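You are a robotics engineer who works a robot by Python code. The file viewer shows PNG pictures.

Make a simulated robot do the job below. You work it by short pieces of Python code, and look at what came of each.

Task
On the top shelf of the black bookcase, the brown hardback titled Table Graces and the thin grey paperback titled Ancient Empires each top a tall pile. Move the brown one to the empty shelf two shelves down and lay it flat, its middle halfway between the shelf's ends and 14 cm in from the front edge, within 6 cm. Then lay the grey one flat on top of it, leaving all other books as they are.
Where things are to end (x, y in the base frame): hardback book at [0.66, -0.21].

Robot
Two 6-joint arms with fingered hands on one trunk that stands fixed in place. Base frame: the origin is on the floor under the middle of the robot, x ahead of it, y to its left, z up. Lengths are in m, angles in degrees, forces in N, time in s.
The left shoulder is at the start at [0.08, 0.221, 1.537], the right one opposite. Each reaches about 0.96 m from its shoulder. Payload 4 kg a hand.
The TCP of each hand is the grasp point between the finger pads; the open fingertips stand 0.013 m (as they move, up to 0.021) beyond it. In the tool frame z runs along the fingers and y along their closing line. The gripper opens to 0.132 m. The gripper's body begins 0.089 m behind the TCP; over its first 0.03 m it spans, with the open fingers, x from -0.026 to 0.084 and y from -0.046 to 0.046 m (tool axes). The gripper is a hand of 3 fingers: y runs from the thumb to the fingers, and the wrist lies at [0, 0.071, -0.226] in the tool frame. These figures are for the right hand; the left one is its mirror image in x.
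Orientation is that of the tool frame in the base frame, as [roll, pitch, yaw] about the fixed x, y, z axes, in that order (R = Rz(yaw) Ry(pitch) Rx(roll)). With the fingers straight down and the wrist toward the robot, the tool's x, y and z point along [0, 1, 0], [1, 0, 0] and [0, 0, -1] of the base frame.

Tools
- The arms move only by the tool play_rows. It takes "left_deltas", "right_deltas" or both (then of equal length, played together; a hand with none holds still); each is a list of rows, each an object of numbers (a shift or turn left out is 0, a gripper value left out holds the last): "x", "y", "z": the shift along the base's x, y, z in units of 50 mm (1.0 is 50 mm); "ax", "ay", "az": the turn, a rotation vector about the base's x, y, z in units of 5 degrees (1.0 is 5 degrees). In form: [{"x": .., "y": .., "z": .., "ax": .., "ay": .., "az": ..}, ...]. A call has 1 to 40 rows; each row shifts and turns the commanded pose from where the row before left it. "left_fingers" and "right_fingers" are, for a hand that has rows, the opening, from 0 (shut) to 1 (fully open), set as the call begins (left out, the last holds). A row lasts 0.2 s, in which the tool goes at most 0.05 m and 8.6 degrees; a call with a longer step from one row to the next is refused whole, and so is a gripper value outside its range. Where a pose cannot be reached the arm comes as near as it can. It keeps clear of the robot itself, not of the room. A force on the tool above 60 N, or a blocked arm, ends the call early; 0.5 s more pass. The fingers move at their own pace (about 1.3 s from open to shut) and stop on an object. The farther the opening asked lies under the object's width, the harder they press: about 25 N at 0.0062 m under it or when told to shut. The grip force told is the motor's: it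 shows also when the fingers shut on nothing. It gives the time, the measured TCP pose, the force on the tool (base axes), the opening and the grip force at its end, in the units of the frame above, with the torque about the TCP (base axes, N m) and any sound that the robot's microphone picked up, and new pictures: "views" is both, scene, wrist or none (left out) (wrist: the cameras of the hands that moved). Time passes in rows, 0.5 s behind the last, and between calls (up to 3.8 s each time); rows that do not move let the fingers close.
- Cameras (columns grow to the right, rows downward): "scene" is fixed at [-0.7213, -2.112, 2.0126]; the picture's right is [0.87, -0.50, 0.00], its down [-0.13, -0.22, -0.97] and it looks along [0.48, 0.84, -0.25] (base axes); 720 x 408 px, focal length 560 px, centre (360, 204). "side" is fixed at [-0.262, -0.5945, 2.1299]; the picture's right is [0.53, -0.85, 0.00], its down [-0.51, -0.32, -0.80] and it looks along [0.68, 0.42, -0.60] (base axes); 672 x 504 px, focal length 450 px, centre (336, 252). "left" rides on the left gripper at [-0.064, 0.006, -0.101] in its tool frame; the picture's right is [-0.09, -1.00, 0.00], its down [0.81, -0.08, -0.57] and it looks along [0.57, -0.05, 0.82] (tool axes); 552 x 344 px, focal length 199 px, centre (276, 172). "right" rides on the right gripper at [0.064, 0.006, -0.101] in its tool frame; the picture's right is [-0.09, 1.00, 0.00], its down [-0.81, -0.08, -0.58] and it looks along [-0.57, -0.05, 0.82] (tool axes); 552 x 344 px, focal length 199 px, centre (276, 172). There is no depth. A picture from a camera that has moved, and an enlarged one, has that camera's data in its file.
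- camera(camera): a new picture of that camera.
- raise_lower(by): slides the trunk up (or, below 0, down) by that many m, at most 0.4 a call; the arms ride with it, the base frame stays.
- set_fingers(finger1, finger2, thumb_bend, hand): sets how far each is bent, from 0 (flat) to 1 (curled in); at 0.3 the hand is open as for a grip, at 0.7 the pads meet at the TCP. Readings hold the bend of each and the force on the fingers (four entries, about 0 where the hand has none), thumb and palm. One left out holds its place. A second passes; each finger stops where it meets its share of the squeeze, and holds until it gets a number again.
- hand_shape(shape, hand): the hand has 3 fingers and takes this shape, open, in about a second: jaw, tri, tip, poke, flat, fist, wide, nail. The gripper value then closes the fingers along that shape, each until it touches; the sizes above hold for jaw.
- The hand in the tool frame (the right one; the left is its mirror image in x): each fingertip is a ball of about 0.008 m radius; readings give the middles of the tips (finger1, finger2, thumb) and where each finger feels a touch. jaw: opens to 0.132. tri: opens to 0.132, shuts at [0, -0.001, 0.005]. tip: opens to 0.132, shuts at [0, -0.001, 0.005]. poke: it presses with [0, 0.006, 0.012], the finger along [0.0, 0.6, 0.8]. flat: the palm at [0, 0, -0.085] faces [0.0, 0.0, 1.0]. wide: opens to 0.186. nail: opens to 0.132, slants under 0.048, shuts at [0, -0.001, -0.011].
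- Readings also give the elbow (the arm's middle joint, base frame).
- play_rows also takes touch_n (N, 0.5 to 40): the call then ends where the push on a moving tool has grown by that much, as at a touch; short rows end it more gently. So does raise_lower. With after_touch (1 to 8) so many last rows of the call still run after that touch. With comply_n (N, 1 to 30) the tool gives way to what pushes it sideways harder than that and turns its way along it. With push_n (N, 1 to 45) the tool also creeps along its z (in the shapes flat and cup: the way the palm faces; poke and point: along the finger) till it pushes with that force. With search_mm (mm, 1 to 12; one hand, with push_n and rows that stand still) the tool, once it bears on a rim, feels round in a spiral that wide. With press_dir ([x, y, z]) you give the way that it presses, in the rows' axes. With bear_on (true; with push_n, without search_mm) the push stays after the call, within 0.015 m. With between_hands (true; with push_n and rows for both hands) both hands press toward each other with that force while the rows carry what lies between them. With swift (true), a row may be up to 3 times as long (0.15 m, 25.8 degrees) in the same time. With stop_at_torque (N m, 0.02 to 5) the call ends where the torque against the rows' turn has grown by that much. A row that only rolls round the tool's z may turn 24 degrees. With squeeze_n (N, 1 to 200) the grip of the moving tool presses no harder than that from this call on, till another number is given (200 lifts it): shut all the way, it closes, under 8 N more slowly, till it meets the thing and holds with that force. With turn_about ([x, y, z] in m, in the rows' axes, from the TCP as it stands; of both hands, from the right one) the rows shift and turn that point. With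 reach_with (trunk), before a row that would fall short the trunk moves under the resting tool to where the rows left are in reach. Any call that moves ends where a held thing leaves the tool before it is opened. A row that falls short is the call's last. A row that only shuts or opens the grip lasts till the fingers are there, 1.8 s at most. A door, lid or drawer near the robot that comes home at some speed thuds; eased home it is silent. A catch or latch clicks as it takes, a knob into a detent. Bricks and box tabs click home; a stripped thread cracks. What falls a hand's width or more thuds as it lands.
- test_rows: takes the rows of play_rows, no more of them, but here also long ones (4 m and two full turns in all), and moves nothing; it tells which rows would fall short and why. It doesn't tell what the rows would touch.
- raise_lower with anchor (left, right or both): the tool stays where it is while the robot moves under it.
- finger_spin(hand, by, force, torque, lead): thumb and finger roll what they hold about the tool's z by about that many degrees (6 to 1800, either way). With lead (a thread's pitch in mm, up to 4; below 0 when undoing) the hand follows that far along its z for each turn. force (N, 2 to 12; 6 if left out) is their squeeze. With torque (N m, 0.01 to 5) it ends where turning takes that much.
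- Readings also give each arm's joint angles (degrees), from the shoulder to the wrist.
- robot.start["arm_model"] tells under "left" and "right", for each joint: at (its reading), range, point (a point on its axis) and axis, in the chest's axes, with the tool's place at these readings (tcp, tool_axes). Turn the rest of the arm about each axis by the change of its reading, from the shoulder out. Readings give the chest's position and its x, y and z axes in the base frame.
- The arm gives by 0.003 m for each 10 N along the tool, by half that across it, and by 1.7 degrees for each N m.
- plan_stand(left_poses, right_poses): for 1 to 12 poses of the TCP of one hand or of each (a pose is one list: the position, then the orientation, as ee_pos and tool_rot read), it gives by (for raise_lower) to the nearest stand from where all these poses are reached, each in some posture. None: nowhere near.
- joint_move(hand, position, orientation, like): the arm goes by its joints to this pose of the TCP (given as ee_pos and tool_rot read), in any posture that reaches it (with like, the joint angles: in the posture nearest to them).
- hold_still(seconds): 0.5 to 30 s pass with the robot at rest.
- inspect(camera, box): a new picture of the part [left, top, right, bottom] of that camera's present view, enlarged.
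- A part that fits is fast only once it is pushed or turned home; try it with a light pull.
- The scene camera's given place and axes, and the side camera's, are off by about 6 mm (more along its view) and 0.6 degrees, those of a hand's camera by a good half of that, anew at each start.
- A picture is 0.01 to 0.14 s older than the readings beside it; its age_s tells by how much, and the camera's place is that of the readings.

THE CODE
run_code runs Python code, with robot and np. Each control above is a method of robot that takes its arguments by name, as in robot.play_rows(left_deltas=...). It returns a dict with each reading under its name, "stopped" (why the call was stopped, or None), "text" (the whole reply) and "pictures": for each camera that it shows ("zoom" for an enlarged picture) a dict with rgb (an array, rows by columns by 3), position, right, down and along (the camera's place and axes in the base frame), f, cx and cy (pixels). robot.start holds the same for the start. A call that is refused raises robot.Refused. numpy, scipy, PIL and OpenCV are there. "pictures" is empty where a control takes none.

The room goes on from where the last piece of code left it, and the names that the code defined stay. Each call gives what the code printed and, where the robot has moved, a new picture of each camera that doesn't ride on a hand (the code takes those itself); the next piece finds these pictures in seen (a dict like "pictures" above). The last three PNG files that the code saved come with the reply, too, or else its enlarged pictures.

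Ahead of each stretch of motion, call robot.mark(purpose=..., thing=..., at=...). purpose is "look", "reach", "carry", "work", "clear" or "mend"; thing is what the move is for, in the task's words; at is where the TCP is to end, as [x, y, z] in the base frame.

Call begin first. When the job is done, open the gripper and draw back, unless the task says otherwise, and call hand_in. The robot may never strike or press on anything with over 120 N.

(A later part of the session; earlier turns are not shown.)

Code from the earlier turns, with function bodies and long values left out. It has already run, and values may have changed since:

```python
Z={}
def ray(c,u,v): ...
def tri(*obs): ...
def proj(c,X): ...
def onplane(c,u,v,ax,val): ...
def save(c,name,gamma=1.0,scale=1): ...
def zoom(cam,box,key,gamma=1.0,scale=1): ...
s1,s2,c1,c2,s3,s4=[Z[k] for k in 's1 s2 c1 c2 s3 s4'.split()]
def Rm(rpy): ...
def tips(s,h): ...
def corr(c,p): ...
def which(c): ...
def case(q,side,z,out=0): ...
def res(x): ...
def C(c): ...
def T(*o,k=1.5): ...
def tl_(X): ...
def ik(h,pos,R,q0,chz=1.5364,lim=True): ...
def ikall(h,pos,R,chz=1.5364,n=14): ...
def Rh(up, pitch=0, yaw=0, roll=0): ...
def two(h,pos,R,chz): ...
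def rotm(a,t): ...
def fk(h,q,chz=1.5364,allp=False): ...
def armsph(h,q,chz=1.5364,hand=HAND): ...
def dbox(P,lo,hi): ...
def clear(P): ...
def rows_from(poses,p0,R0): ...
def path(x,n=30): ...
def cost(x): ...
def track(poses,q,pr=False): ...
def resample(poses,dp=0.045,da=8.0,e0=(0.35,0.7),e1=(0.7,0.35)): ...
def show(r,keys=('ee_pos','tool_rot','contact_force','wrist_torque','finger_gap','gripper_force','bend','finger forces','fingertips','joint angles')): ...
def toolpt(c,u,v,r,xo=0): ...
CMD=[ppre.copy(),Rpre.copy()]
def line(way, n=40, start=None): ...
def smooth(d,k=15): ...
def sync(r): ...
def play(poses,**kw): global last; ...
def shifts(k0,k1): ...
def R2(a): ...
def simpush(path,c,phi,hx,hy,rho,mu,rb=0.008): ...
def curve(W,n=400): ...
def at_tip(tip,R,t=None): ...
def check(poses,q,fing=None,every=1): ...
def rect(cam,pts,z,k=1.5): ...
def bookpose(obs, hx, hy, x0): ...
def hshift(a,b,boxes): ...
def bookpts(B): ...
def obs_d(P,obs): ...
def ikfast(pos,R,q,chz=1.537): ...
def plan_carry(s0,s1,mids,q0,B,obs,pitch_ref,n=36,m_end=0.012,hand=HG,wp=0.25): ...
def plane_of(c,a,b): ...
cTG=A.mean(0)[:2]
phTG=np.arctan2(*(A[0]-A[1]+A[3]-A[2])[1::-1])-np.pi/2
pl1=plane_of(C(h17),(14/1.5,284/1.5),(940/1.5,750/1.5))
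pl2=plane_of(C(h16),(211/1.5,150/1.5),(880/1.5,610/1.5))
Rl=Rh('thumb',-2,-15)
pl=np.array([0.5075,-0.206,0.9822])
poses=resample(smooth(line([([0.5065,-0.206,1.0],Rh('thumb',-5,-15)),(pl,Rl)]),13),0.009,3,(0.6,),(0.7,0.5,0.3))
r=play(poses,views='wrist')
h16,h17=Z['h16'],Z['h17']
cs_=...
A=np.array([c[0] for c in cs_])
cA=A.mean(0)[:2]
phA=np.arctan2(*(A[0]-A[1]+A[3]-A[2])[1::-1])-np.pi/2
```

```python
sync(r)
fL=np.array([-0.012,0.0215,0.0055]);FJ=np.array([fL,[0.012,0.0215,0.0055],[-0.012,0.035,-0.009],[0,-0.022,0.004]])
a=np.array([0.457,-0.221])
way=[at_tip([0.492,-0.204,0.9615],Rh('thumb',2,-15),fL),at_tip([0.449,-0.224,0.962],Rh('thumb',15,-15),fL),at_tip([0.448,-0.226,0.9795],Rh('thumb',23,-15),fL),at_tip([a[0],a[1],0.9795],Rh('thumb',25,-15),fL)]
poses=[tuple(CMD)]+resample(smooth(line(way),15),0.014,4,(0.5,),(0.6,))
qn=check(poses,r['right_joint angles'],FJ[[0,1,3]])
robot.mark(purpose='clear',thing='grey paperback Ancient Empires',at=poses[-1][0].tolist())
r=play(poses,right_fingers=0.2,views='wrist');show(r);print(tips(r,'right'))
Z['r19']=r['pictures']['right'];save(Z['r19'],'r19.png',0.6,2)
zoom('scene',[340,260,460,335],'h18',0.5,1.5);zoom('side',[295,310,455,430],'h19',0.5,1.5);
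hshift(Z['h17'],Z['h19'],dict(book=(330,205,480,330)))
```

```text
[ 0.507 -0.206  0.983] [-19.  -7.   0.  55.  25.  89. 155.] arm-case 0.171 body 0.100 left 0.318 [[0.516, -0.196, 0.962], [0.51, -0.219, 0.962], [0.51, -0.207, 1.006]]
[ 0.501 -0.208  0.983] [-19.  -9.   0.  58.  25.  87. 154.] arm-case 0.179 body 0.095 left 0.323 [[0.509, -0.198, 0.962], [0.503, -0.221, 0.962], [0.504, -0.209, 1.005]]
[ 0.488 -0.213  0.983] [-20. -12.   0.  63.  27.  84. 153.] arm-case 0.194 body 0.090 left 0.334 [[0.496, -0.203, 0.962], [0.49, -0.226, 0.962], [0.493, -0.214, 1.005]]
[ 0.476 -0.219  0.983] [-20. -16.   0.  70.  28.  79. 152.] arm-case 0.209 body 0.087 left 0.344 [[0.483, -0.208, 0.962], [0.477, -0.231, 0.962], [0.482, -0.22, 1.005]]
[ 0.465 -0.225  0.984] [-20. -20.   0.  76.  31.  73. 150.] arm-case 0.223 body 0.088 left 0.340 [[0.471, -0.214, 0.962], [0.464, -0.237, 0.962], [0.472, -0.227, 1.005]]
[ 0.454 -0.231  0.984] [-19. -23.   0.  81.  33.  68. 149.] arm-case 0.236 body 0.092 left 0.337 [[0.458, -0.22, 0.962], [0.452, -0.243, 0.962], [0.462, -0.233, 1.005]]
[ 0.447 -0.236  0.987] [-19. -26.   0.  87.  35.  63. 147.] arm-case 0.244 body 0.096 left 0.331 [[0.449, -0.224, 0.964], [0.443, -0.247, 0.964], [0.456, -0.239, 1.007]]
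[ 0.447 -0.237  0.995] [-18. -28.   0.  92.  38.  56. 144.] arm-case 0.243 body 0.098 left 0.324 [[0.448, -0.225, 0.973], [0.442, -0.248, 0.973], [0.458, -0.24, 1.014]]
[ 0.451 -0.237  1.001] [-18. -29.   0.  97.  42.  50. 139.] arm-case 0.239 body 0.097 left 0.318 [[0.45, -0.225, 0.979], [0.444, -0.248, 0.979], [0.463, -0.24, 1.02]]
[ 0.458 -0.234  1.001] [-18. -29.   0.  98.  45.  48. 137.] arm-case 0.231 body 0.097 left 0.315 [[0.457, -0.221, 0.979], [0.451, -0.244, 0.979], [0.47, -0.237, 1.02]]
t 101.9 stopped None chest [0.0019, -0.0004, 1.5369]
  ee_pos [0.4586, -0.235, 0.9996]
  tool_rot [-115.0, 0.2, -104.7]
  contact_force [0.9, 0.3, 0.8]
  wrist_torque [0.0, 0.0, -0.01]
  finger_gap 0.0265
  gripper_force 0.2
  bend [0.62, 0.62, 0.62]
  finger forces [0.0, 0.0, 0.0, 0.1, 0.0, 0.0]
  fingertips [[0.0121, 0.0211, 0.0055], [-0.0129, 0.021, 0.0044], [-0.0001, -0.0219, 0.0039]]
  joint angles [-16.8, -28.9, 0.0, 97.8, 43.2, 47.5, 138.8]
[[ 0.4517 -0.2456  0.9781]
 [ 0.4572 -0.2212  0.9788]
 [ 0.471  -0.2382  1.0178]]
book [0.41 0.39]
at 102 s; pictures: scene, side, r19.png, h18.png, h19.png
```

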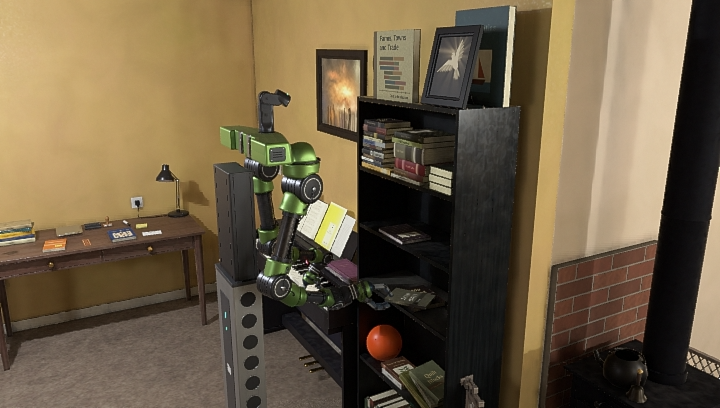

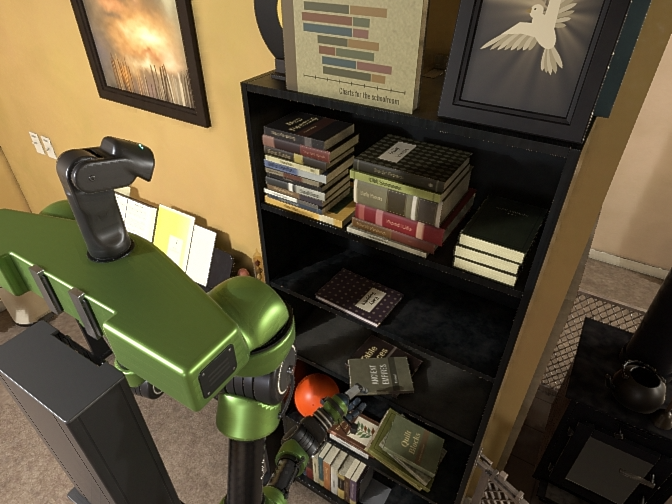

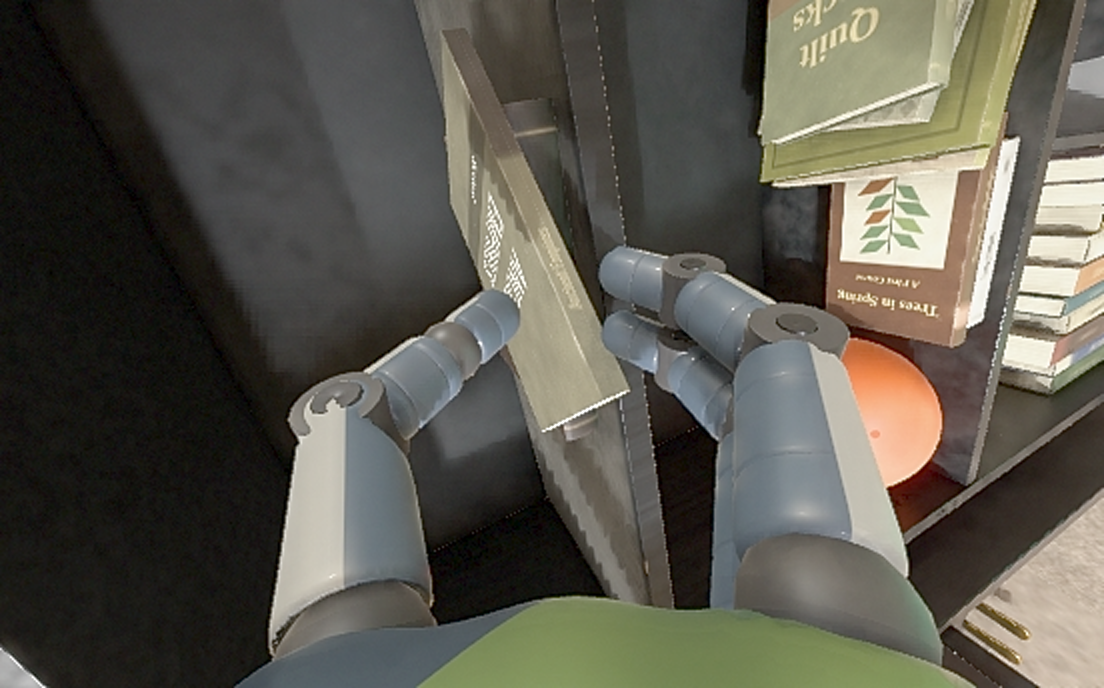

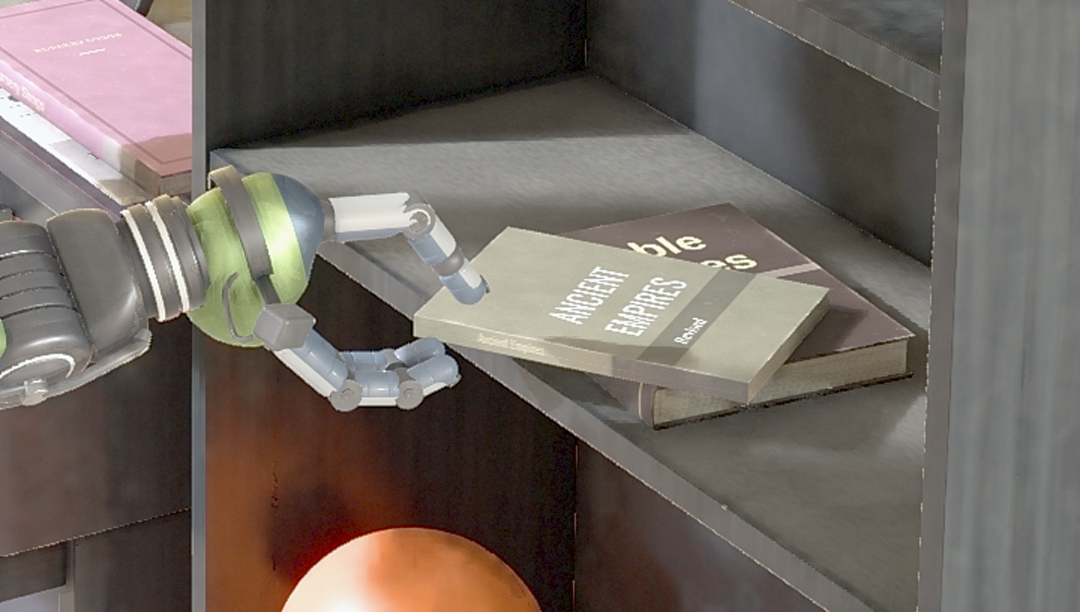

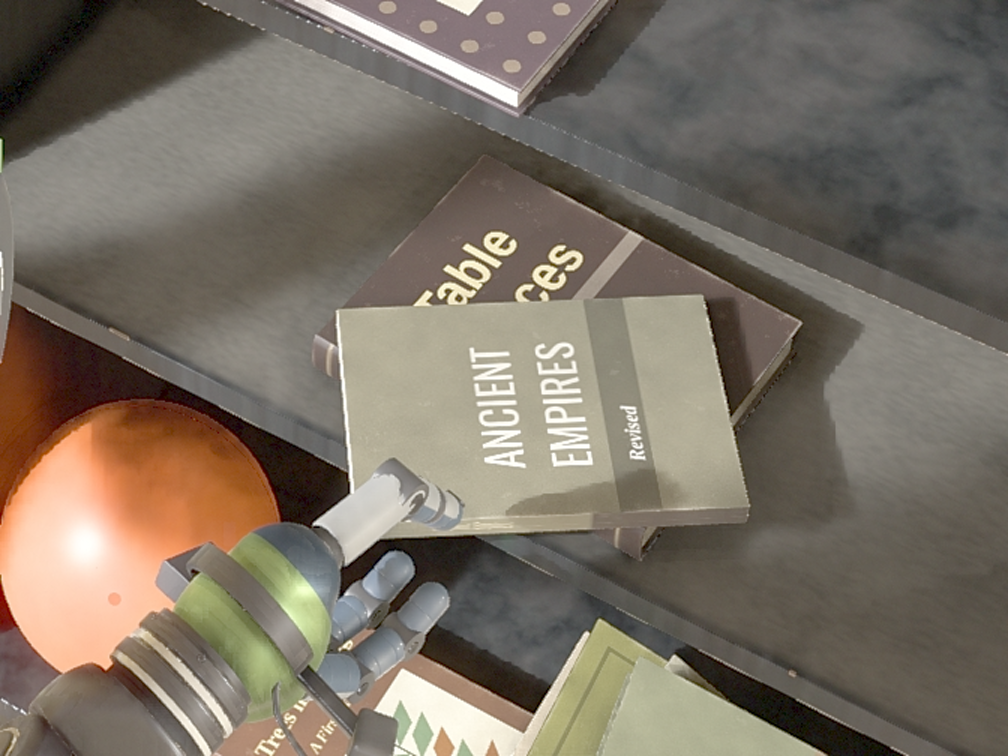

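```python
sync(r);fL=np.array(r['right_fingertips'][1])
a=tips(r,'right')[1][:2];e=np.array([0.5445,-0.134])
pp=curve([a,(a+e)/2+0.006*np.array([-0.7,0.7]),e],60)
d2=[tuple(CMD)]+[at_tip([x_,y_,0.9805],Rh('thumb',25,-15+12*t),fL) for (x_,y_),t in zip(pp,np.linspace(0,1,60))]
poses2=resample(d2,0.011,3,(0.6,),(0.7,0.4));check(poses2,r['right_joint angles'],FJ[:3],4)
robot.mark(purpose='carry',thing='grey paperback Ancient Empires',at=poses2[-1][0].tolist())
r=play(poses2);show(r);print(tips(r,'right'))
zoom('scene',[340,260,460,335],'h16',0.5,1.5);zoom('side',[295,310,455,430],'h17',0.5,1.5);
```

```text
[ 0.461 -0.231  1.001] [-18. -28.   0.  98.  44.  48. 137.] arm-case 0.228 body 0.097 left 0.316 [[0.461, -0.219, 0.98], [0.454, -0.242, 0.98], [0.442, -0.214, 0.973]]
[ 0.489 -0.197  1.001] [-21. -24.   0.  96.  44.  45. 137.] arm-case 0.203 body 0.095 left 0.308 [[0.488, -0.185, 0.98], [0.483, -0.208, 0.98], [0.469, -0.181, 0.973]]
[ 0.522 -0.168  1.001] [-21. -20.   0.  93.  41.  42. 139.] arm-case 0.174 body 0.090 left 0.308 [[0.519, -0.155, 0.98], [0.516, -0.179, 0.98], [0.5, -0.153, 0.973]]
[ 0.549 -0.147  1.001] [-20. -16.   0.  90.  38.  39. 143.] arm-case 0.148 body 0.087 left 0.308 [[0.545, -0.135, 0.98], [0.544, -0.159, 0.98], [0.526, -0.134, 0.973]]
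t 105.0 stopped None chest [0.0024, -0.0002, 1.537]
  ee_pos [0.5486, -0.1459, 1.0012]
  tool_rot [-115.3, -0.1, -93.4]
  contact_force [-0.3, 0.0, -0.9]
  wrist_torque [-0.03, -0.01, 0.0]
  finger_gap 0.0268
  gripper_force 0.0
  bend [0.62, 0.62, 0.62]
  finger forces [0.4, 0.0, 0.0, 0.0, 0.0, 0.1]
  fingertips [[0.0121, 0.0211, 0.0055], [-0.0129, 0.021, 0.0044], [-0.0001, -0.0219, 0.0039]]
  joint angles [-20.7, -16.2, 0.0, 90.0, 38.8, 39.1, 141.4]
[[ 0.5438 -0.1578  0.9798]
 [ 0.5444 -0.1328  0.9803]
 [ 0.5615 -0.1465  1.0193]]
at 105 s; pictures: scene, side, h16.png, h17.png
```

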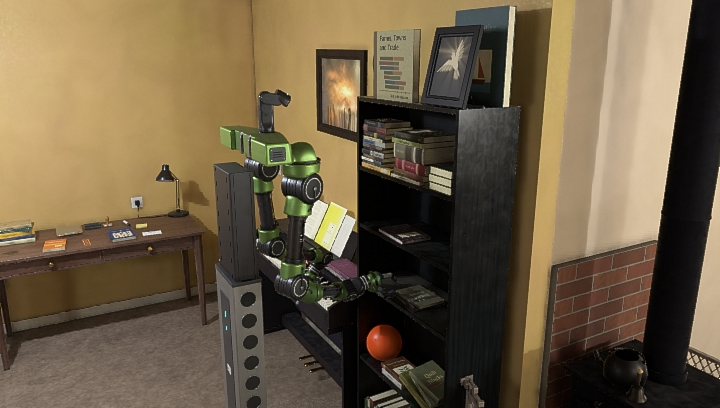

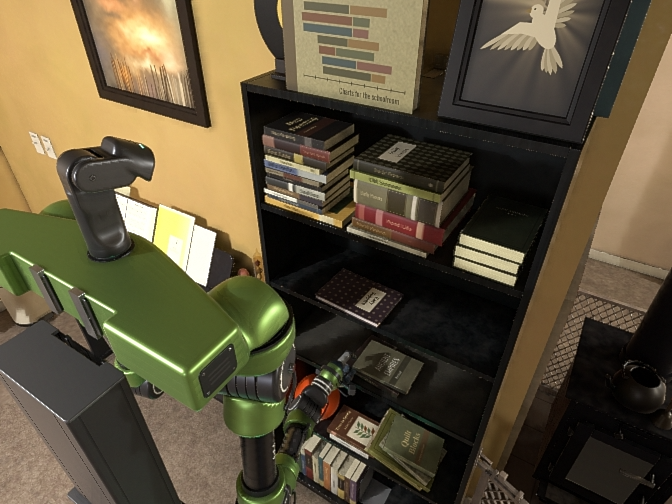

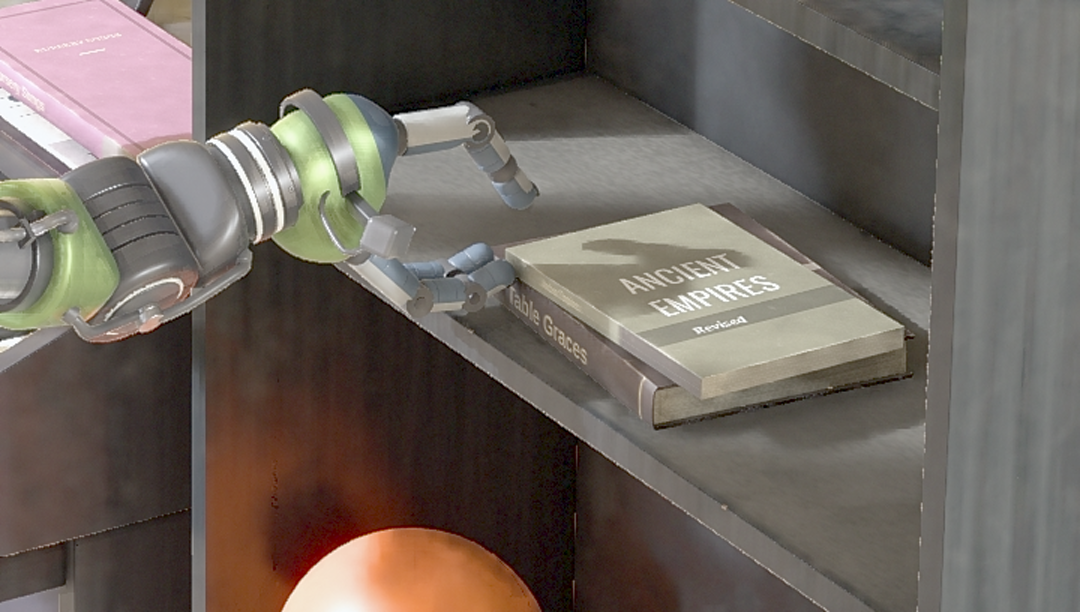

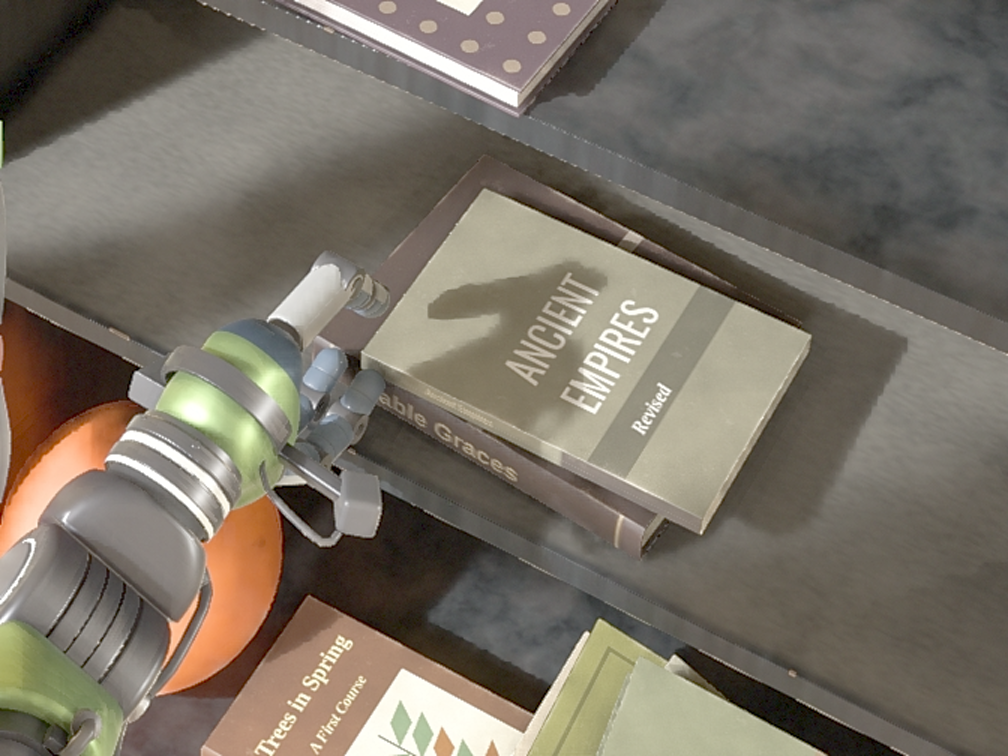

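```python
h16,h17=Z['h16'],Z['h17']
cs_=[T((h17,362,352),(h16,506,249)),T((h17,702,519),(h16,704,378)),T((h17,811,336),(h16,904,327)),T((h17,486,189),(h16,697,203))]
A=np.array([c[0] for c in cs_]);print(A);cA=A.mean(0)[:2];phA=np.arctan2(*(A[0]-A[1]+A[3]-A[2])[1::-1])-np.pi/2;print(cA,np.degrees(phA),R2(phTG).T@(cA-cTG))
print('TG corners',T((h17,642,530),(h16,656,389)),T((h17,485,155),(h16,729,203)))
cT=cTG-[0.003,0]
for y0,dy,xe in [(-0.235,0.012,0.570),(-0.245,0.012,0.570),(-0.25,0.012,0.570)]:
    pp=curve([[0.528,y0-0.002],[(0.528+xe)/2,y0+dy/2],[xe,y0+dy]])
    c,ph,l=simpush(pp,cT,phTG,0.0805,0.0975,0.12,0.43,0.0087)[-1];print(y0,c,np.degrees(ph))
for yaw in [-6,-10,-14]:print(yaw,two('right',[0.535,-0.26,0.988],Rh('thumb',30,yaw),1.537),two('right',[0.575,-0.245,0.988],Rh('thumb',30,yaw),1.537))
```

```text
[[ 0.5572 -0.1458  0.988 ]
 [ 0.5574 -0.3333  0.9877]
 [ 0.6856 -0.3344  0.9882]
 [ 0.6836 -0.1485  0.9904]]
[ 0.621  -0.2405] 0.3375716561621125 [-0.0086 -0.0207]
TG corners (array([ 0.5456, -0.3082,  0.9741]), [0.0002, 0.0002]) (array([ 0.7177, -0.131 ,  0.9763]), [0.0001, 0.0001])
-0.235 [ 0.661  -0.2122] -6.3700938298426655
-0.245 [ 0.6617 -0.2107] -5.421390396138484
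-0.25 [ 0.6619 -0.2101] -4.90183919384912
-6 (array([  4., -20.,   0.,  94.,   6.,  26., 175.]), array([-0.01, -0.22,  1.17])) (array([ -0., -14.,   0.,  89.,  14.,  26., 166.]), array([ 0.03, -0.22,  1.16]))
-10 (array([ -1., -20.,   0.,  93.,  23.,  28., 158.]), array([-0.01, -0.22,  1.17])) (array([ -4., -14.,   0.,  89.,  29.,  28., 151.]), array([ 0.03, -0.22,  1.16]))
-14 (array([ -4., -19.,   0.,  93.,  36.,  32., 145.]), array([-0.01, -0.23,  1.17])) (array([ -7., -13.,   0.,  88.,  41.,  32., 140.]), array([ 0.03, -0.23,  1.16]))
at 105 s; pictures: none, as the robot has not moved
```

```python
sync(r)
Rn=Rh('thumb',35,-14)
way=[at_tip([0.528,-0.145,0.978],Rh('thumb',27,-5),fL),at_tip([0.517,-0.255,0.971],Rn,fL),at_tip([0.532,-0.260,0.970],Rn,fL)]
p1=resample(smooth(line(way),13),0.022,4,(0.5,),(0.6,))
p2=resample(line([at_tip([0.568,-0.251,0.970],Rn,fL)],start=p1[-1]),0.008,3,(),(0.6,0.3))
poses=p1+p2;check(poses,r['right_joint angles'],FJ[:3])
t=robot.test_rows(right_deltas=rows_from(poses,*CMD))['text'];print(t)
if t.startswith('every row'):
    robot.mark(purpose='carry',thing='brown hardback Table Graces with the grey paperback on it',at=poses[-1][0].tolist())
    r=play(poses);show(r);print(tips(r,'right'))
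    zoom('scene',[350,260,470,335],'h16',0.5,1.5);zoom('side',[310,300,470,420],'h17',0.5,1.5);
```

```text
[ 0.541 -0.152  1.   ] [-21. -17.   0.  91.  41.  39. 139.] arm-case 0.155 body 0.088 left 0.306 [[0.537, -0.14, 0.978], [0.535, -0.164, 0.978], [0.518, -0.138, 0.972]]
[ 0.532 -0.169  0.998] [-19. -19.   0.  93.  43.  37. 138.] arm-case 0.162 body 0.086 left 0.313 [[0.528, -0.157, 0.976], [0.525, -0.181, 0.976], [0.509, -0.155, 0.971]]
[ 0.53  -0.19   0.996] [-16. -20.   0.  95.  43.  35. 138.] arm-case 0.162 body 0.082 left 0.324 [[0.525, -0.177, 0.975], [0.522, -0.201, 0.975], [0.506, -0.175, 0.97]]
[ 0.528 -0.21   0.995] [-12. -20.   0.  96.  43.  32. 138.] arm-case 0.162 body 0.076 left 0.334 [[0.523, -0.197, 0.974], [0.52, -0.221, 0.974], [0.504, -0.194, 0.97]]
[ 0.526 -0.231  0.994] [ -9. -21.   0.  97.  43.  29. 138.] arm-case 0.161 body 0.070 left 0.339 [[0.521, -0.218, 0.972], [0.517, -0.241, 0.972], [0.502, -0.214, 0.969]]
[ 0.524 -0.251  0.992] [ -5. -21.   0.  98.  43.  26. 138.] arm-case 0.160 body 0.064 left 0.340 [[0.519, -0.238, 0.971], [0.514, -0.261, 0.971], [0.5, -0.234, 0.968]]
[ 0.525 -0.271  0.991] [ -1. -21.   0.  99.  42.  23. 139.] arm-case 0.155 body 0.057 left 0.335 [[0.521, -0.257, 0.97], [0.515, -0.28, 0.97], [0.502, -0.252, 0.967]]
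[ 0.537 -0.275  0.99 ] [ -0. -19.   0.  97.  41.  22. 140.] arm-case 0.144 body 0.058 left 0.331 [[0.532, -0.261, 0.969], [0.527, -0.284, 0.969], [0.513, -0.256, 0.966]]
[ 0.544 -0.273  0.99 ] [ -1. -18.   0.  96.  42.  22. 139.] arm-case 0.136 body 0.060 left 0.329 [[0.54, -0.259, 0.969], [0.534, -0.282, 0.969], [0.521, -0.254, 0.966]]
[ 0.552 -0.271  0.99 ] [ -1. -17.   0.  96.  44.  22. 137.] arm-case 0.129 body 0.063 left 0.328 [[0.547, -0.257, 0.969], [0.541, -0.281, 0.969], [0.528, -0.253, 0.966]]
[ 0.559 -0.269  0.99 ] [ -2. -16.   0.  95.  45.  23. 136.] arm-case 0.122 body 0.066 left 0.327 [[0.554, -0.256, 0.969], [0.549, -0.279, 0.969], [0.535, -0.251, 0.966]]
[ 0.566 -0.267  0.99 ] [ -2. -15.   0.  94.  46.  23. 135.] arm-case 0.114 body 0.069 left 0.326 [[0.562, -0.254, 0.969], [0.556, -0.277, 0.969], [0.543, -0.249, 0.966]]
[ 0.571 -0.266  0.99 ] [ -2. -14.   0.  93.  46.  23. 135.] arm-case 0.110 body 0.071 left 0.325 [[0.566, -0.253, 0.969], [0.56, -0.276, 0.969], [0.547, -0.248, 0.966]]
[ 0.573 -0.266  0.99 ] [ -2. -14.   0.  93.  46.  23. 134.] arm-case 0.108 body 0.072 left 0.324 [[0.568, -0.252, 0.969], [0.563, -0.275, 0.969], [0.549, -0.247, 0.966]]
every row is in reach
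right fingertips at the last pose, as now bent (base frame): [[0.563, -0.276, 0.97], [0.568, -0.252, 0.97], [0.589, -0.27, 1.006]]
t 108.2 stopped None chest [0.0021, -0.0005, 1.5369]
  ee_pos [0.5728, -0.2662, 0.9904]
  tool_rot [-124.9, -0.2, -103.7]
  contact_force [-2.8, -0.2, -0.3]
  wrist_torque [-0.03, 0.12, 0.05]
  finger_gap 0.027
  gripper_force 0.0
  bend [0.62, 0.62, 0.62]
  finger forces [0.0, 2.7, 0.1, 0.0, 0.0, 0.1]
  fingertips [[0.0121, 0.0211, 0.0055], [-0.0116, 0.0227, 0.0053], [-0.0001, -0.0219, 0.0039]]
  joint angles [-1.6, -14.3, 0.0, 93.3, 43.9, 22.2, 136.7]
[[ 0.5626 -0.2762  0.97  ]
 [ 0.5671 -0.253   0.9687]
 [ 0.5881 -0.2698  1.0061]]
at 108 s; pictures: scene, side, h16.png, h17.png
```

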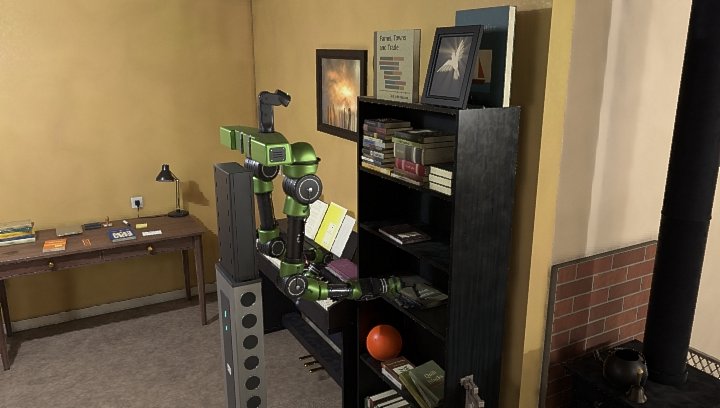

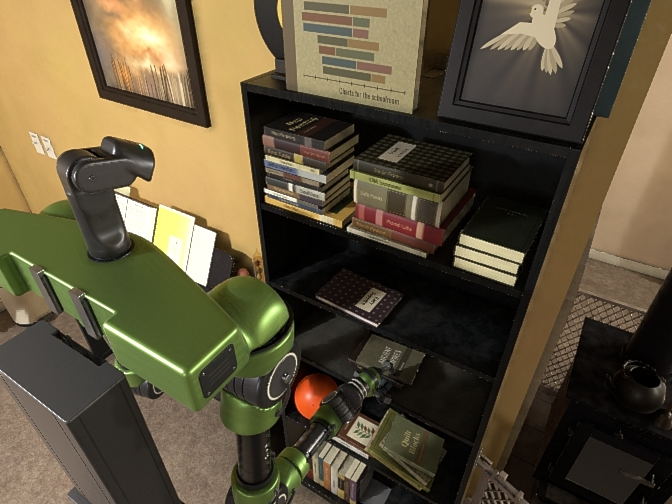

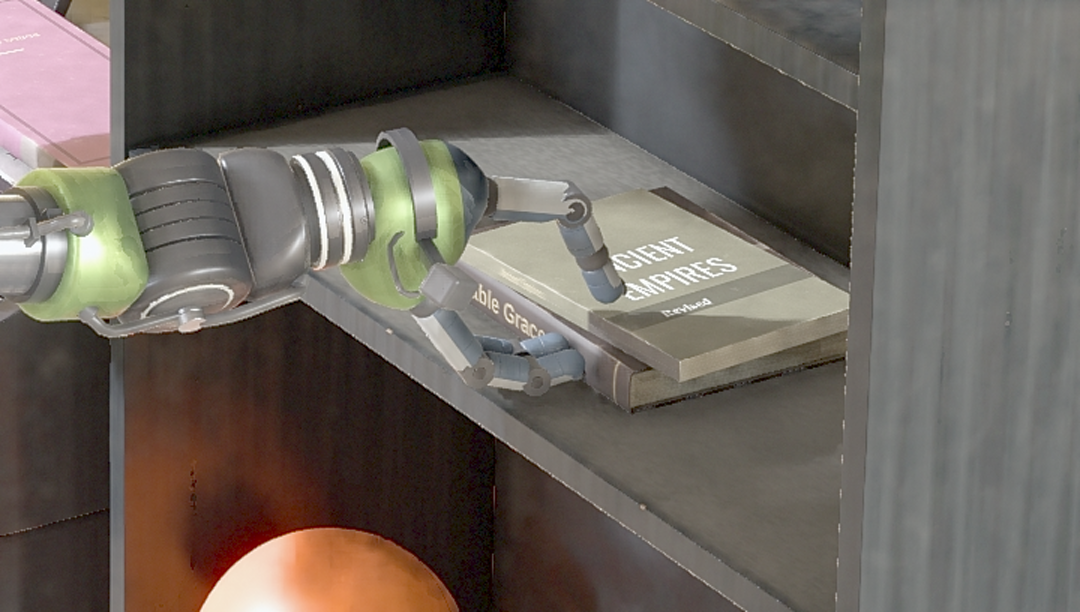

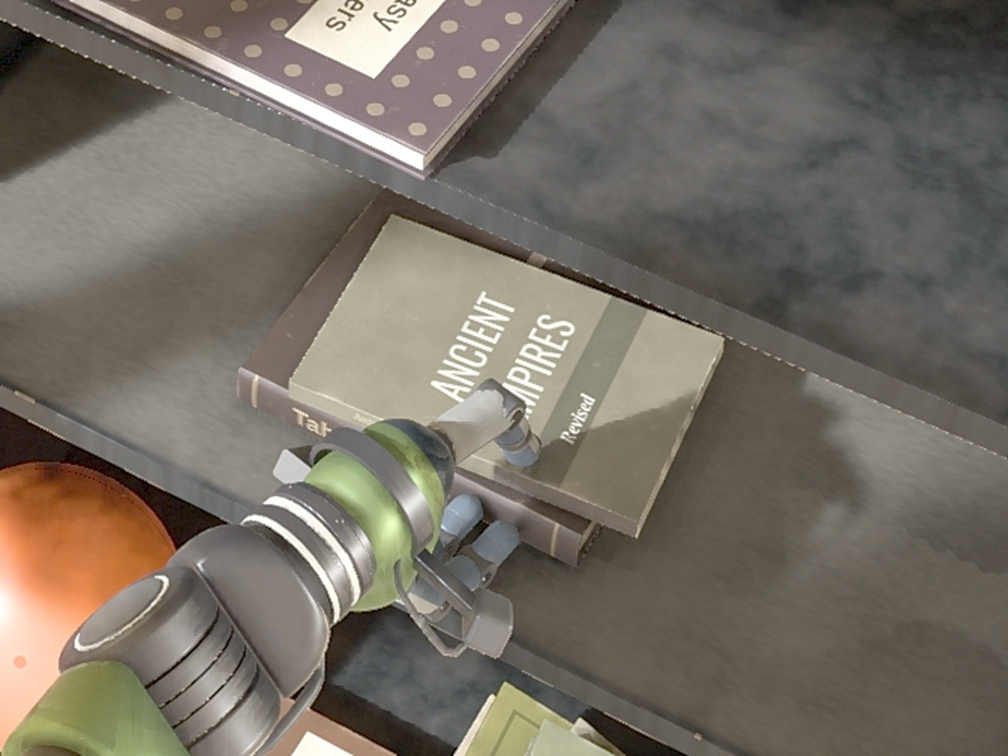

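```python
sync(r)
pe=np.array([0.42,-0.235,1.03]);Re=Rh('thumb',30,-16)
robot.mark(purpose='clear',thing='both books',at=pe.tolist())
poses=resample(smooth(line([([0.55,-0.262,1.0],Rn),(pe,Re)]),11),0.035,4,(0.3,0.7),(0.7,0.35))
check(poses,r['right_joint angles'],FJ[:3])
k=next(i for i,(p,R) in enumerate(poses) if p[0]<0.5)+1
r=play(poses[:k]);r=play(poses[k:]+[poses[-1]],right_fingers=1.0,views='wrist');show(r);print(tips(r,'right'))
Z['r20']=r['pictures']['right'];save(Z['r20'],'r20.png',0.6,2)
zoom('scene',[350,260,470,335],'h16',0.5,1.5);zoom('side',[310,300,470,420],'h17',0.5,1.5);
```

```text
[ 0.564 -0.265  0.994] [ -2. -15.   0.  95.  47.  22. 134.] arm-case 0.117 body 0.068 left 0.327 [[0.559, -0.251, 0.973], [0.554, -0.274, 0.973], [0.54, -0.246, 0.97]]
[ 0.543 -0.261  1.001] [ -4. -19.   0.  99.  50.  24. 130.] arm-case 0.138 body 0.064 left 0.335 [[0.539, -0.247, 0.981], [0.533, -0.27, 0.981], [0.52, -0.242, 0.978]]
[ 0.513 -0.254  1.009] [ -7. -23.   0. 102.  52.  27. 129.] arm-case 0.169 body 0.066 left 0.340 [[0.509, -0.241, 0.988], [0.503, -0.264, 0.988], [0.49, -0.236, 0.984]]
[ 0.482 -0.248  1.016] [-10. -28.   0. 105.  53.  32. 128.] arm-case 0.200 body 0.078 left 0.329 [[0.479, -0.235, 0.994], [0.473, -0.258, 0.994], [0.46, -0.23, 0.991]]
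[ 0.452 -0.242  1.023] [-15. -32.   0. 108.  55.  38. 126.] arm-case 0.231 body 0.094 left 0.311 [[0.449, -0.228, 1.001], [0.443, -0.251, 1.001], [0.43, -0.223, 0.997]]
[ 0.431 -0.237  1.028] [-20. -35.   0. 110.  58.  43. 124.] arm-case 0.253 body 0.101 left 0.299 [[0.428, -0.224, 1.006], [0.421, -0.247, 1.006], [0.409, -0.219, 1.002]]
[ 0.42  -0.235  1.03 ] [-23. -36.   0. 110.  59.  46. 123.] arm-case 0.264 body 0.107 left 0.294 [[0.418, -0.222, 1.009], [0.411, -0.245, 1.009], [0.399, -0.216, 1.004]]
t 111.5 stopped None chest [0.002, -0.0005, 1.5369]
  ee_pos [0.4208, -0.2342, 1.0304]
  tool_rot [-120.0, 0.0, -106.2]
  contact_force [-0.7, 0.0, -0.8]
  wrist_torque [0.01, 0.01, -0.01]
  finger_gap 0.1307
  gripper_force 0.2
  bend [0.3, 0.3, 0.31]
  finger forces [0.0, 0.1, 0.0, 0.0, 0.0, 0.0]
  fingertips [[0.0121, 0.0747, 0.005], [-0.0117, 0.0745, 0.0058], [0.0007, -0.0739, 0.0035]]
  joint angles [-23.3, -36.0, 0.0, 110.2, 59.1, 47.0, 123.0]
[[ 0.3857 -0.2366  0.9632]
 [ 0.3931 -0.214   0.963 ]
 [ 0.459  -0.246   1.0926]]
at 112 s; pictures: scene, side, r20.png, h16.png, h17.png
```

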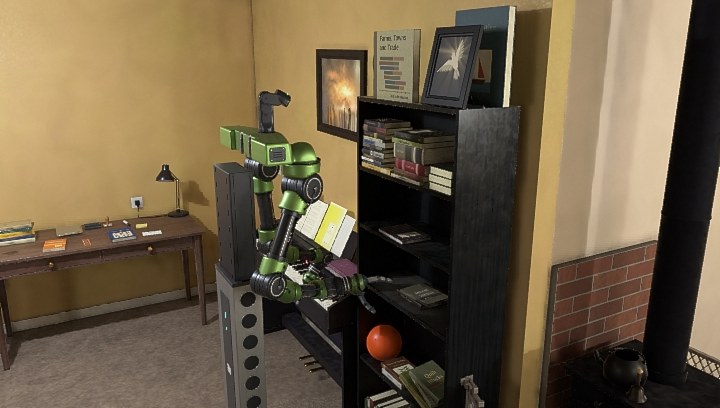

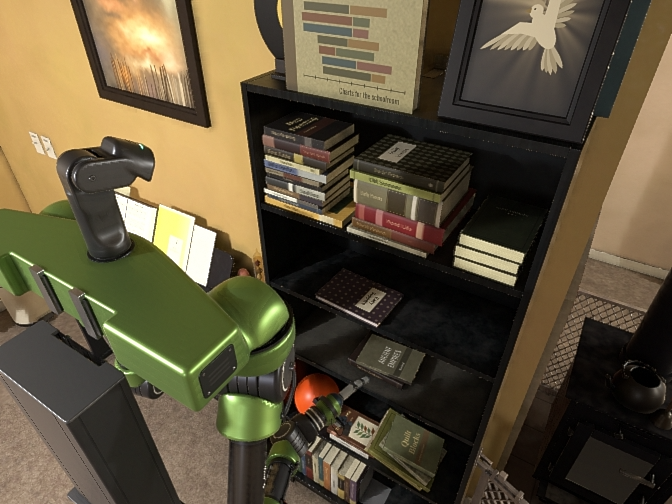

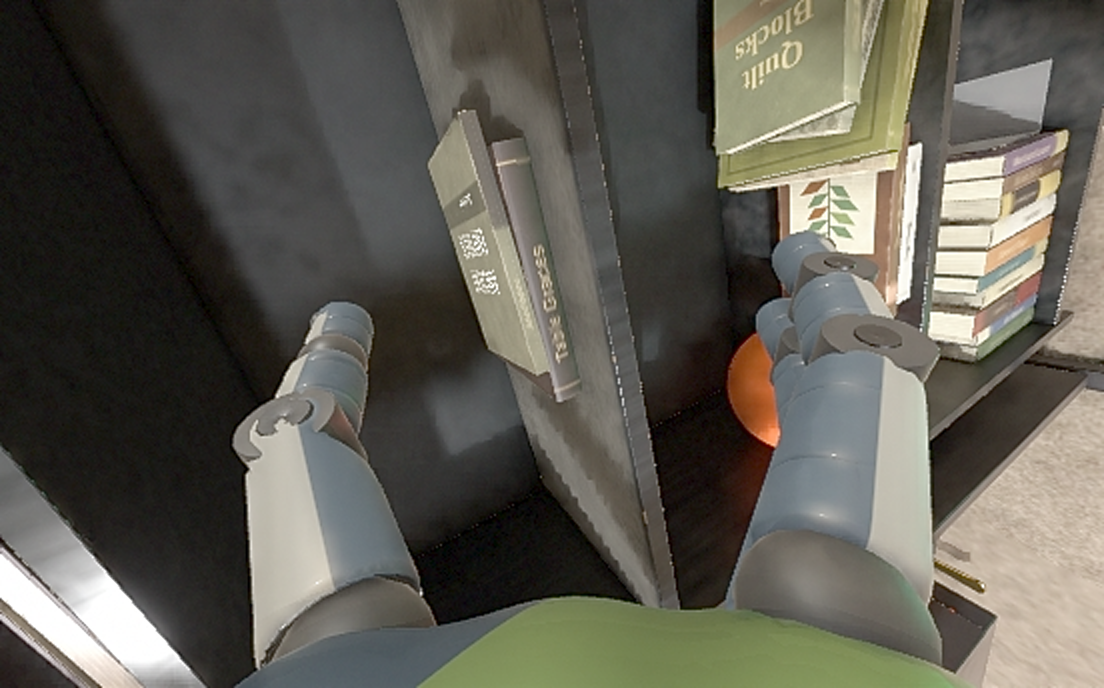

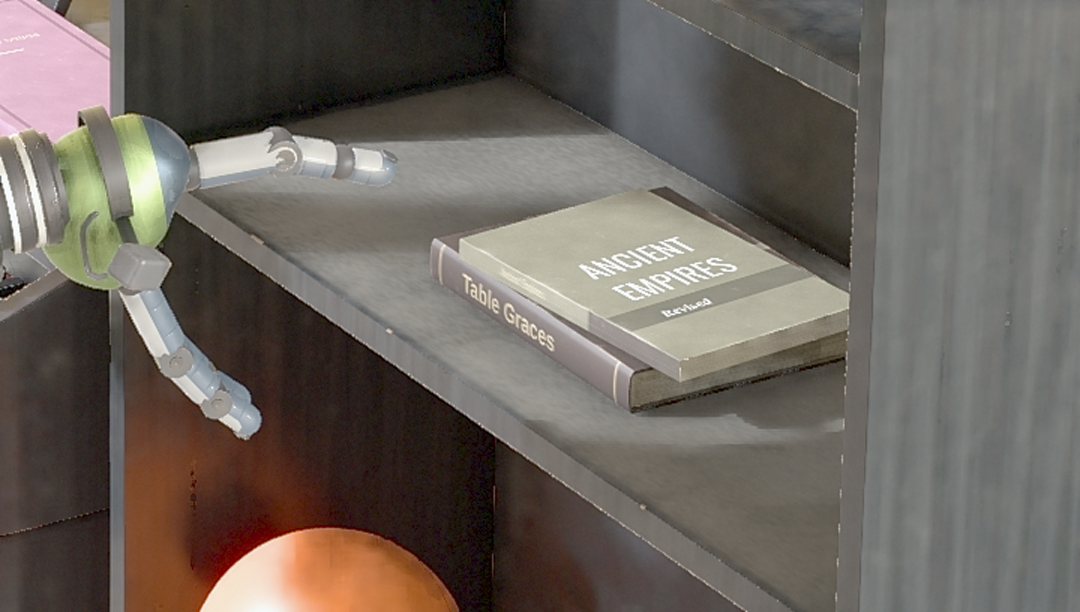

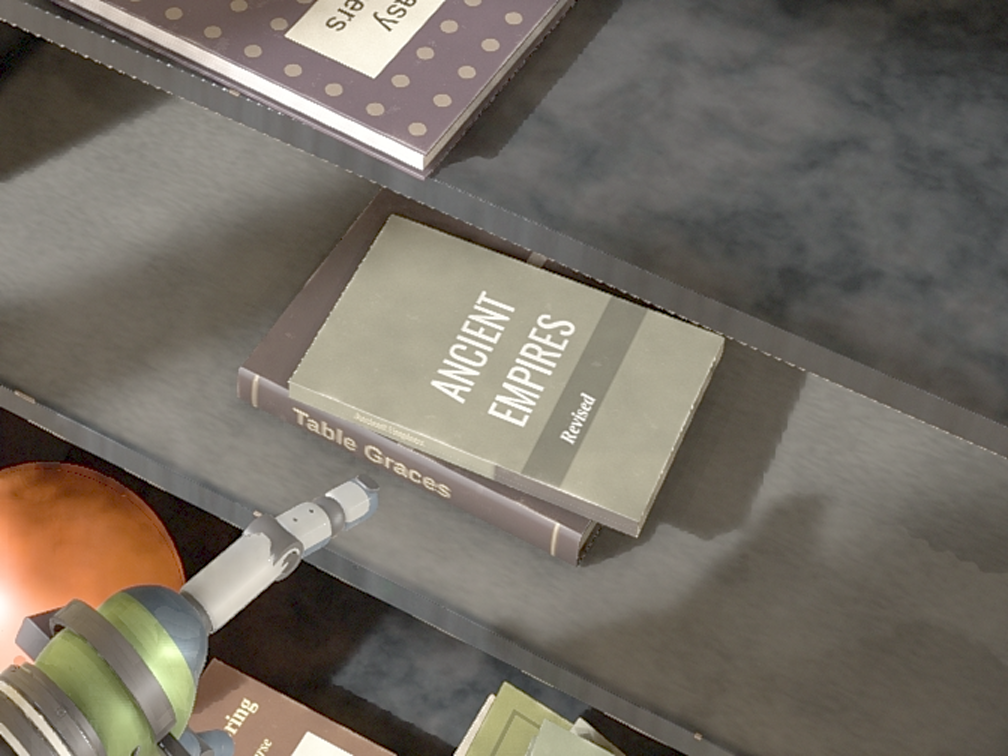

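```python
h16,h17=Z['h16'],Z['h17']
fl=T((h17,240,367),(h16,434,239))[0];fr=T((h17,584,536),(h16,635,372))[0];bl=onplane(C(h16),666/1.5,186/1.5,2,0.976)
print('TG',fl,fr,bl,'centre',(fr+bl)/2)
a1=T((h17,289,380),(h16,460,238))[0];a2=T((h17,639,521),(h16,680,360))[0];a4=T((h17,392,215),(h16,645,190))[0];print('AE',a1,a2,a4,'centre',(a2+a4)/2)
n1=robot.inspect(camera='scene',box=[350,95,470,205])['pictures']['zoom'];n2=robot.inspect(camera='side',box=[230,50,610,330])['pictures']['zoom']
hshift(c1,n1,dict(MR=(190,98,265,122),midA=(190,160,290,240),DV=(305,140,405,178),OS=(300,160,395,195),Pond=(305,235,420,295),green=(430,265,520,370)))
save({'rgb':np.vstack([c1['rgb'],n1['rgb']])},'cmp.png',0.7,1.2)
save({'rgb':np.hstack([s4['rgb'],n2['rgb']])},'cmp2.png',0.7,1)
```

```text
TG [ 0.585  -0.1133  0.9758] [ 0.5832 -0.3096  0.9758] [ 0.7416 -0.1156  0.976 ] centre [ 0.6624 -0.2126  0.9759]
AE [ 0.5816 -0.1442  0.9888] [ 0.5956 -0.3318  0.9889] [ 0.7124 -0.1347  0.9863] centre [ 0.654  -0.2332  0.9876]
MR [ 0.52 -0.07]
midA [ 0.03 -0.  ]
DV [-1.92 -0.11]
OS [-1.35  0.12]
Pond [-0.96  0.11]
green [-0.03 -0.02]
at 112 s; pictures: cmp.png, cmp2.png
```

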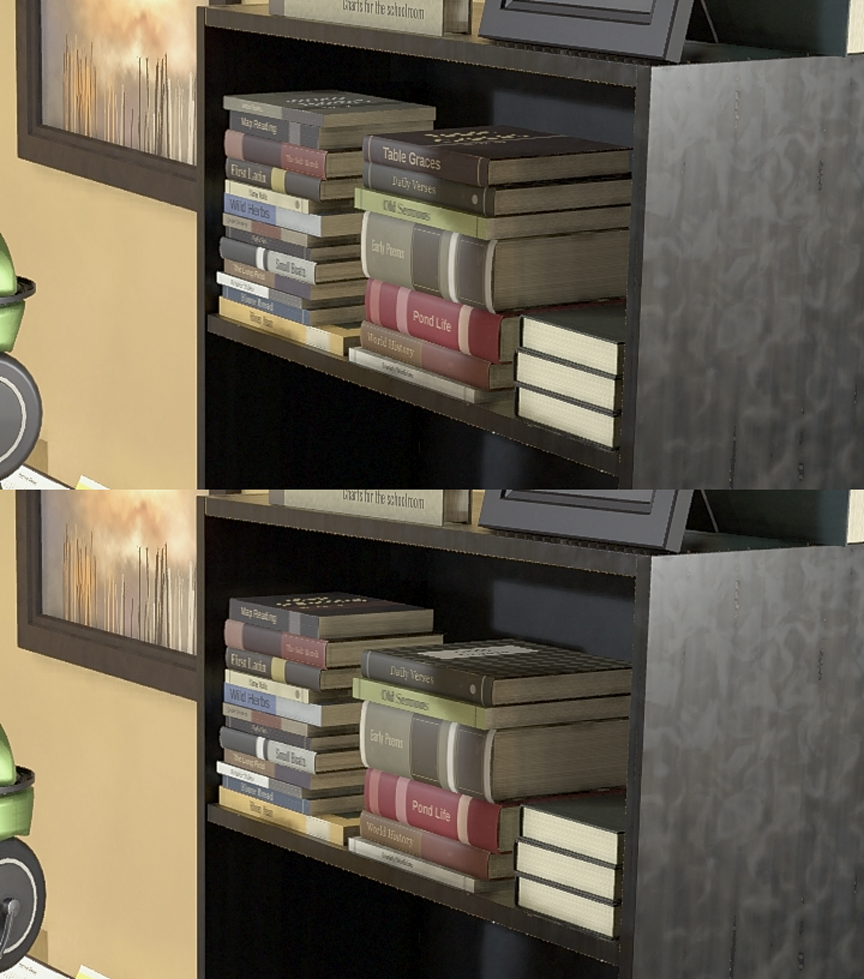

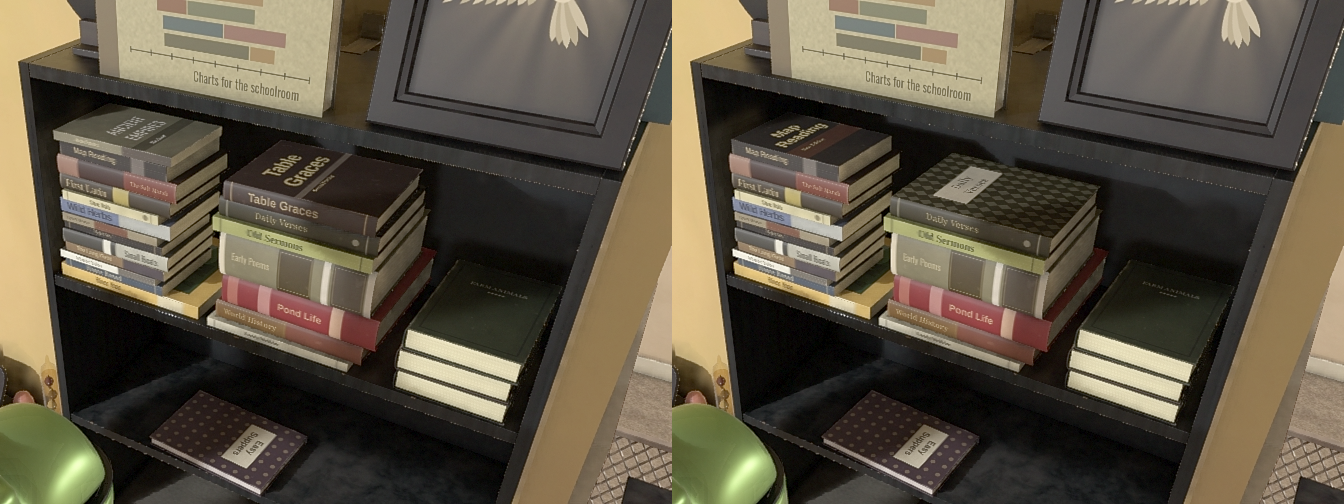

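Request:
hand_in()

```text
Handed in.
```

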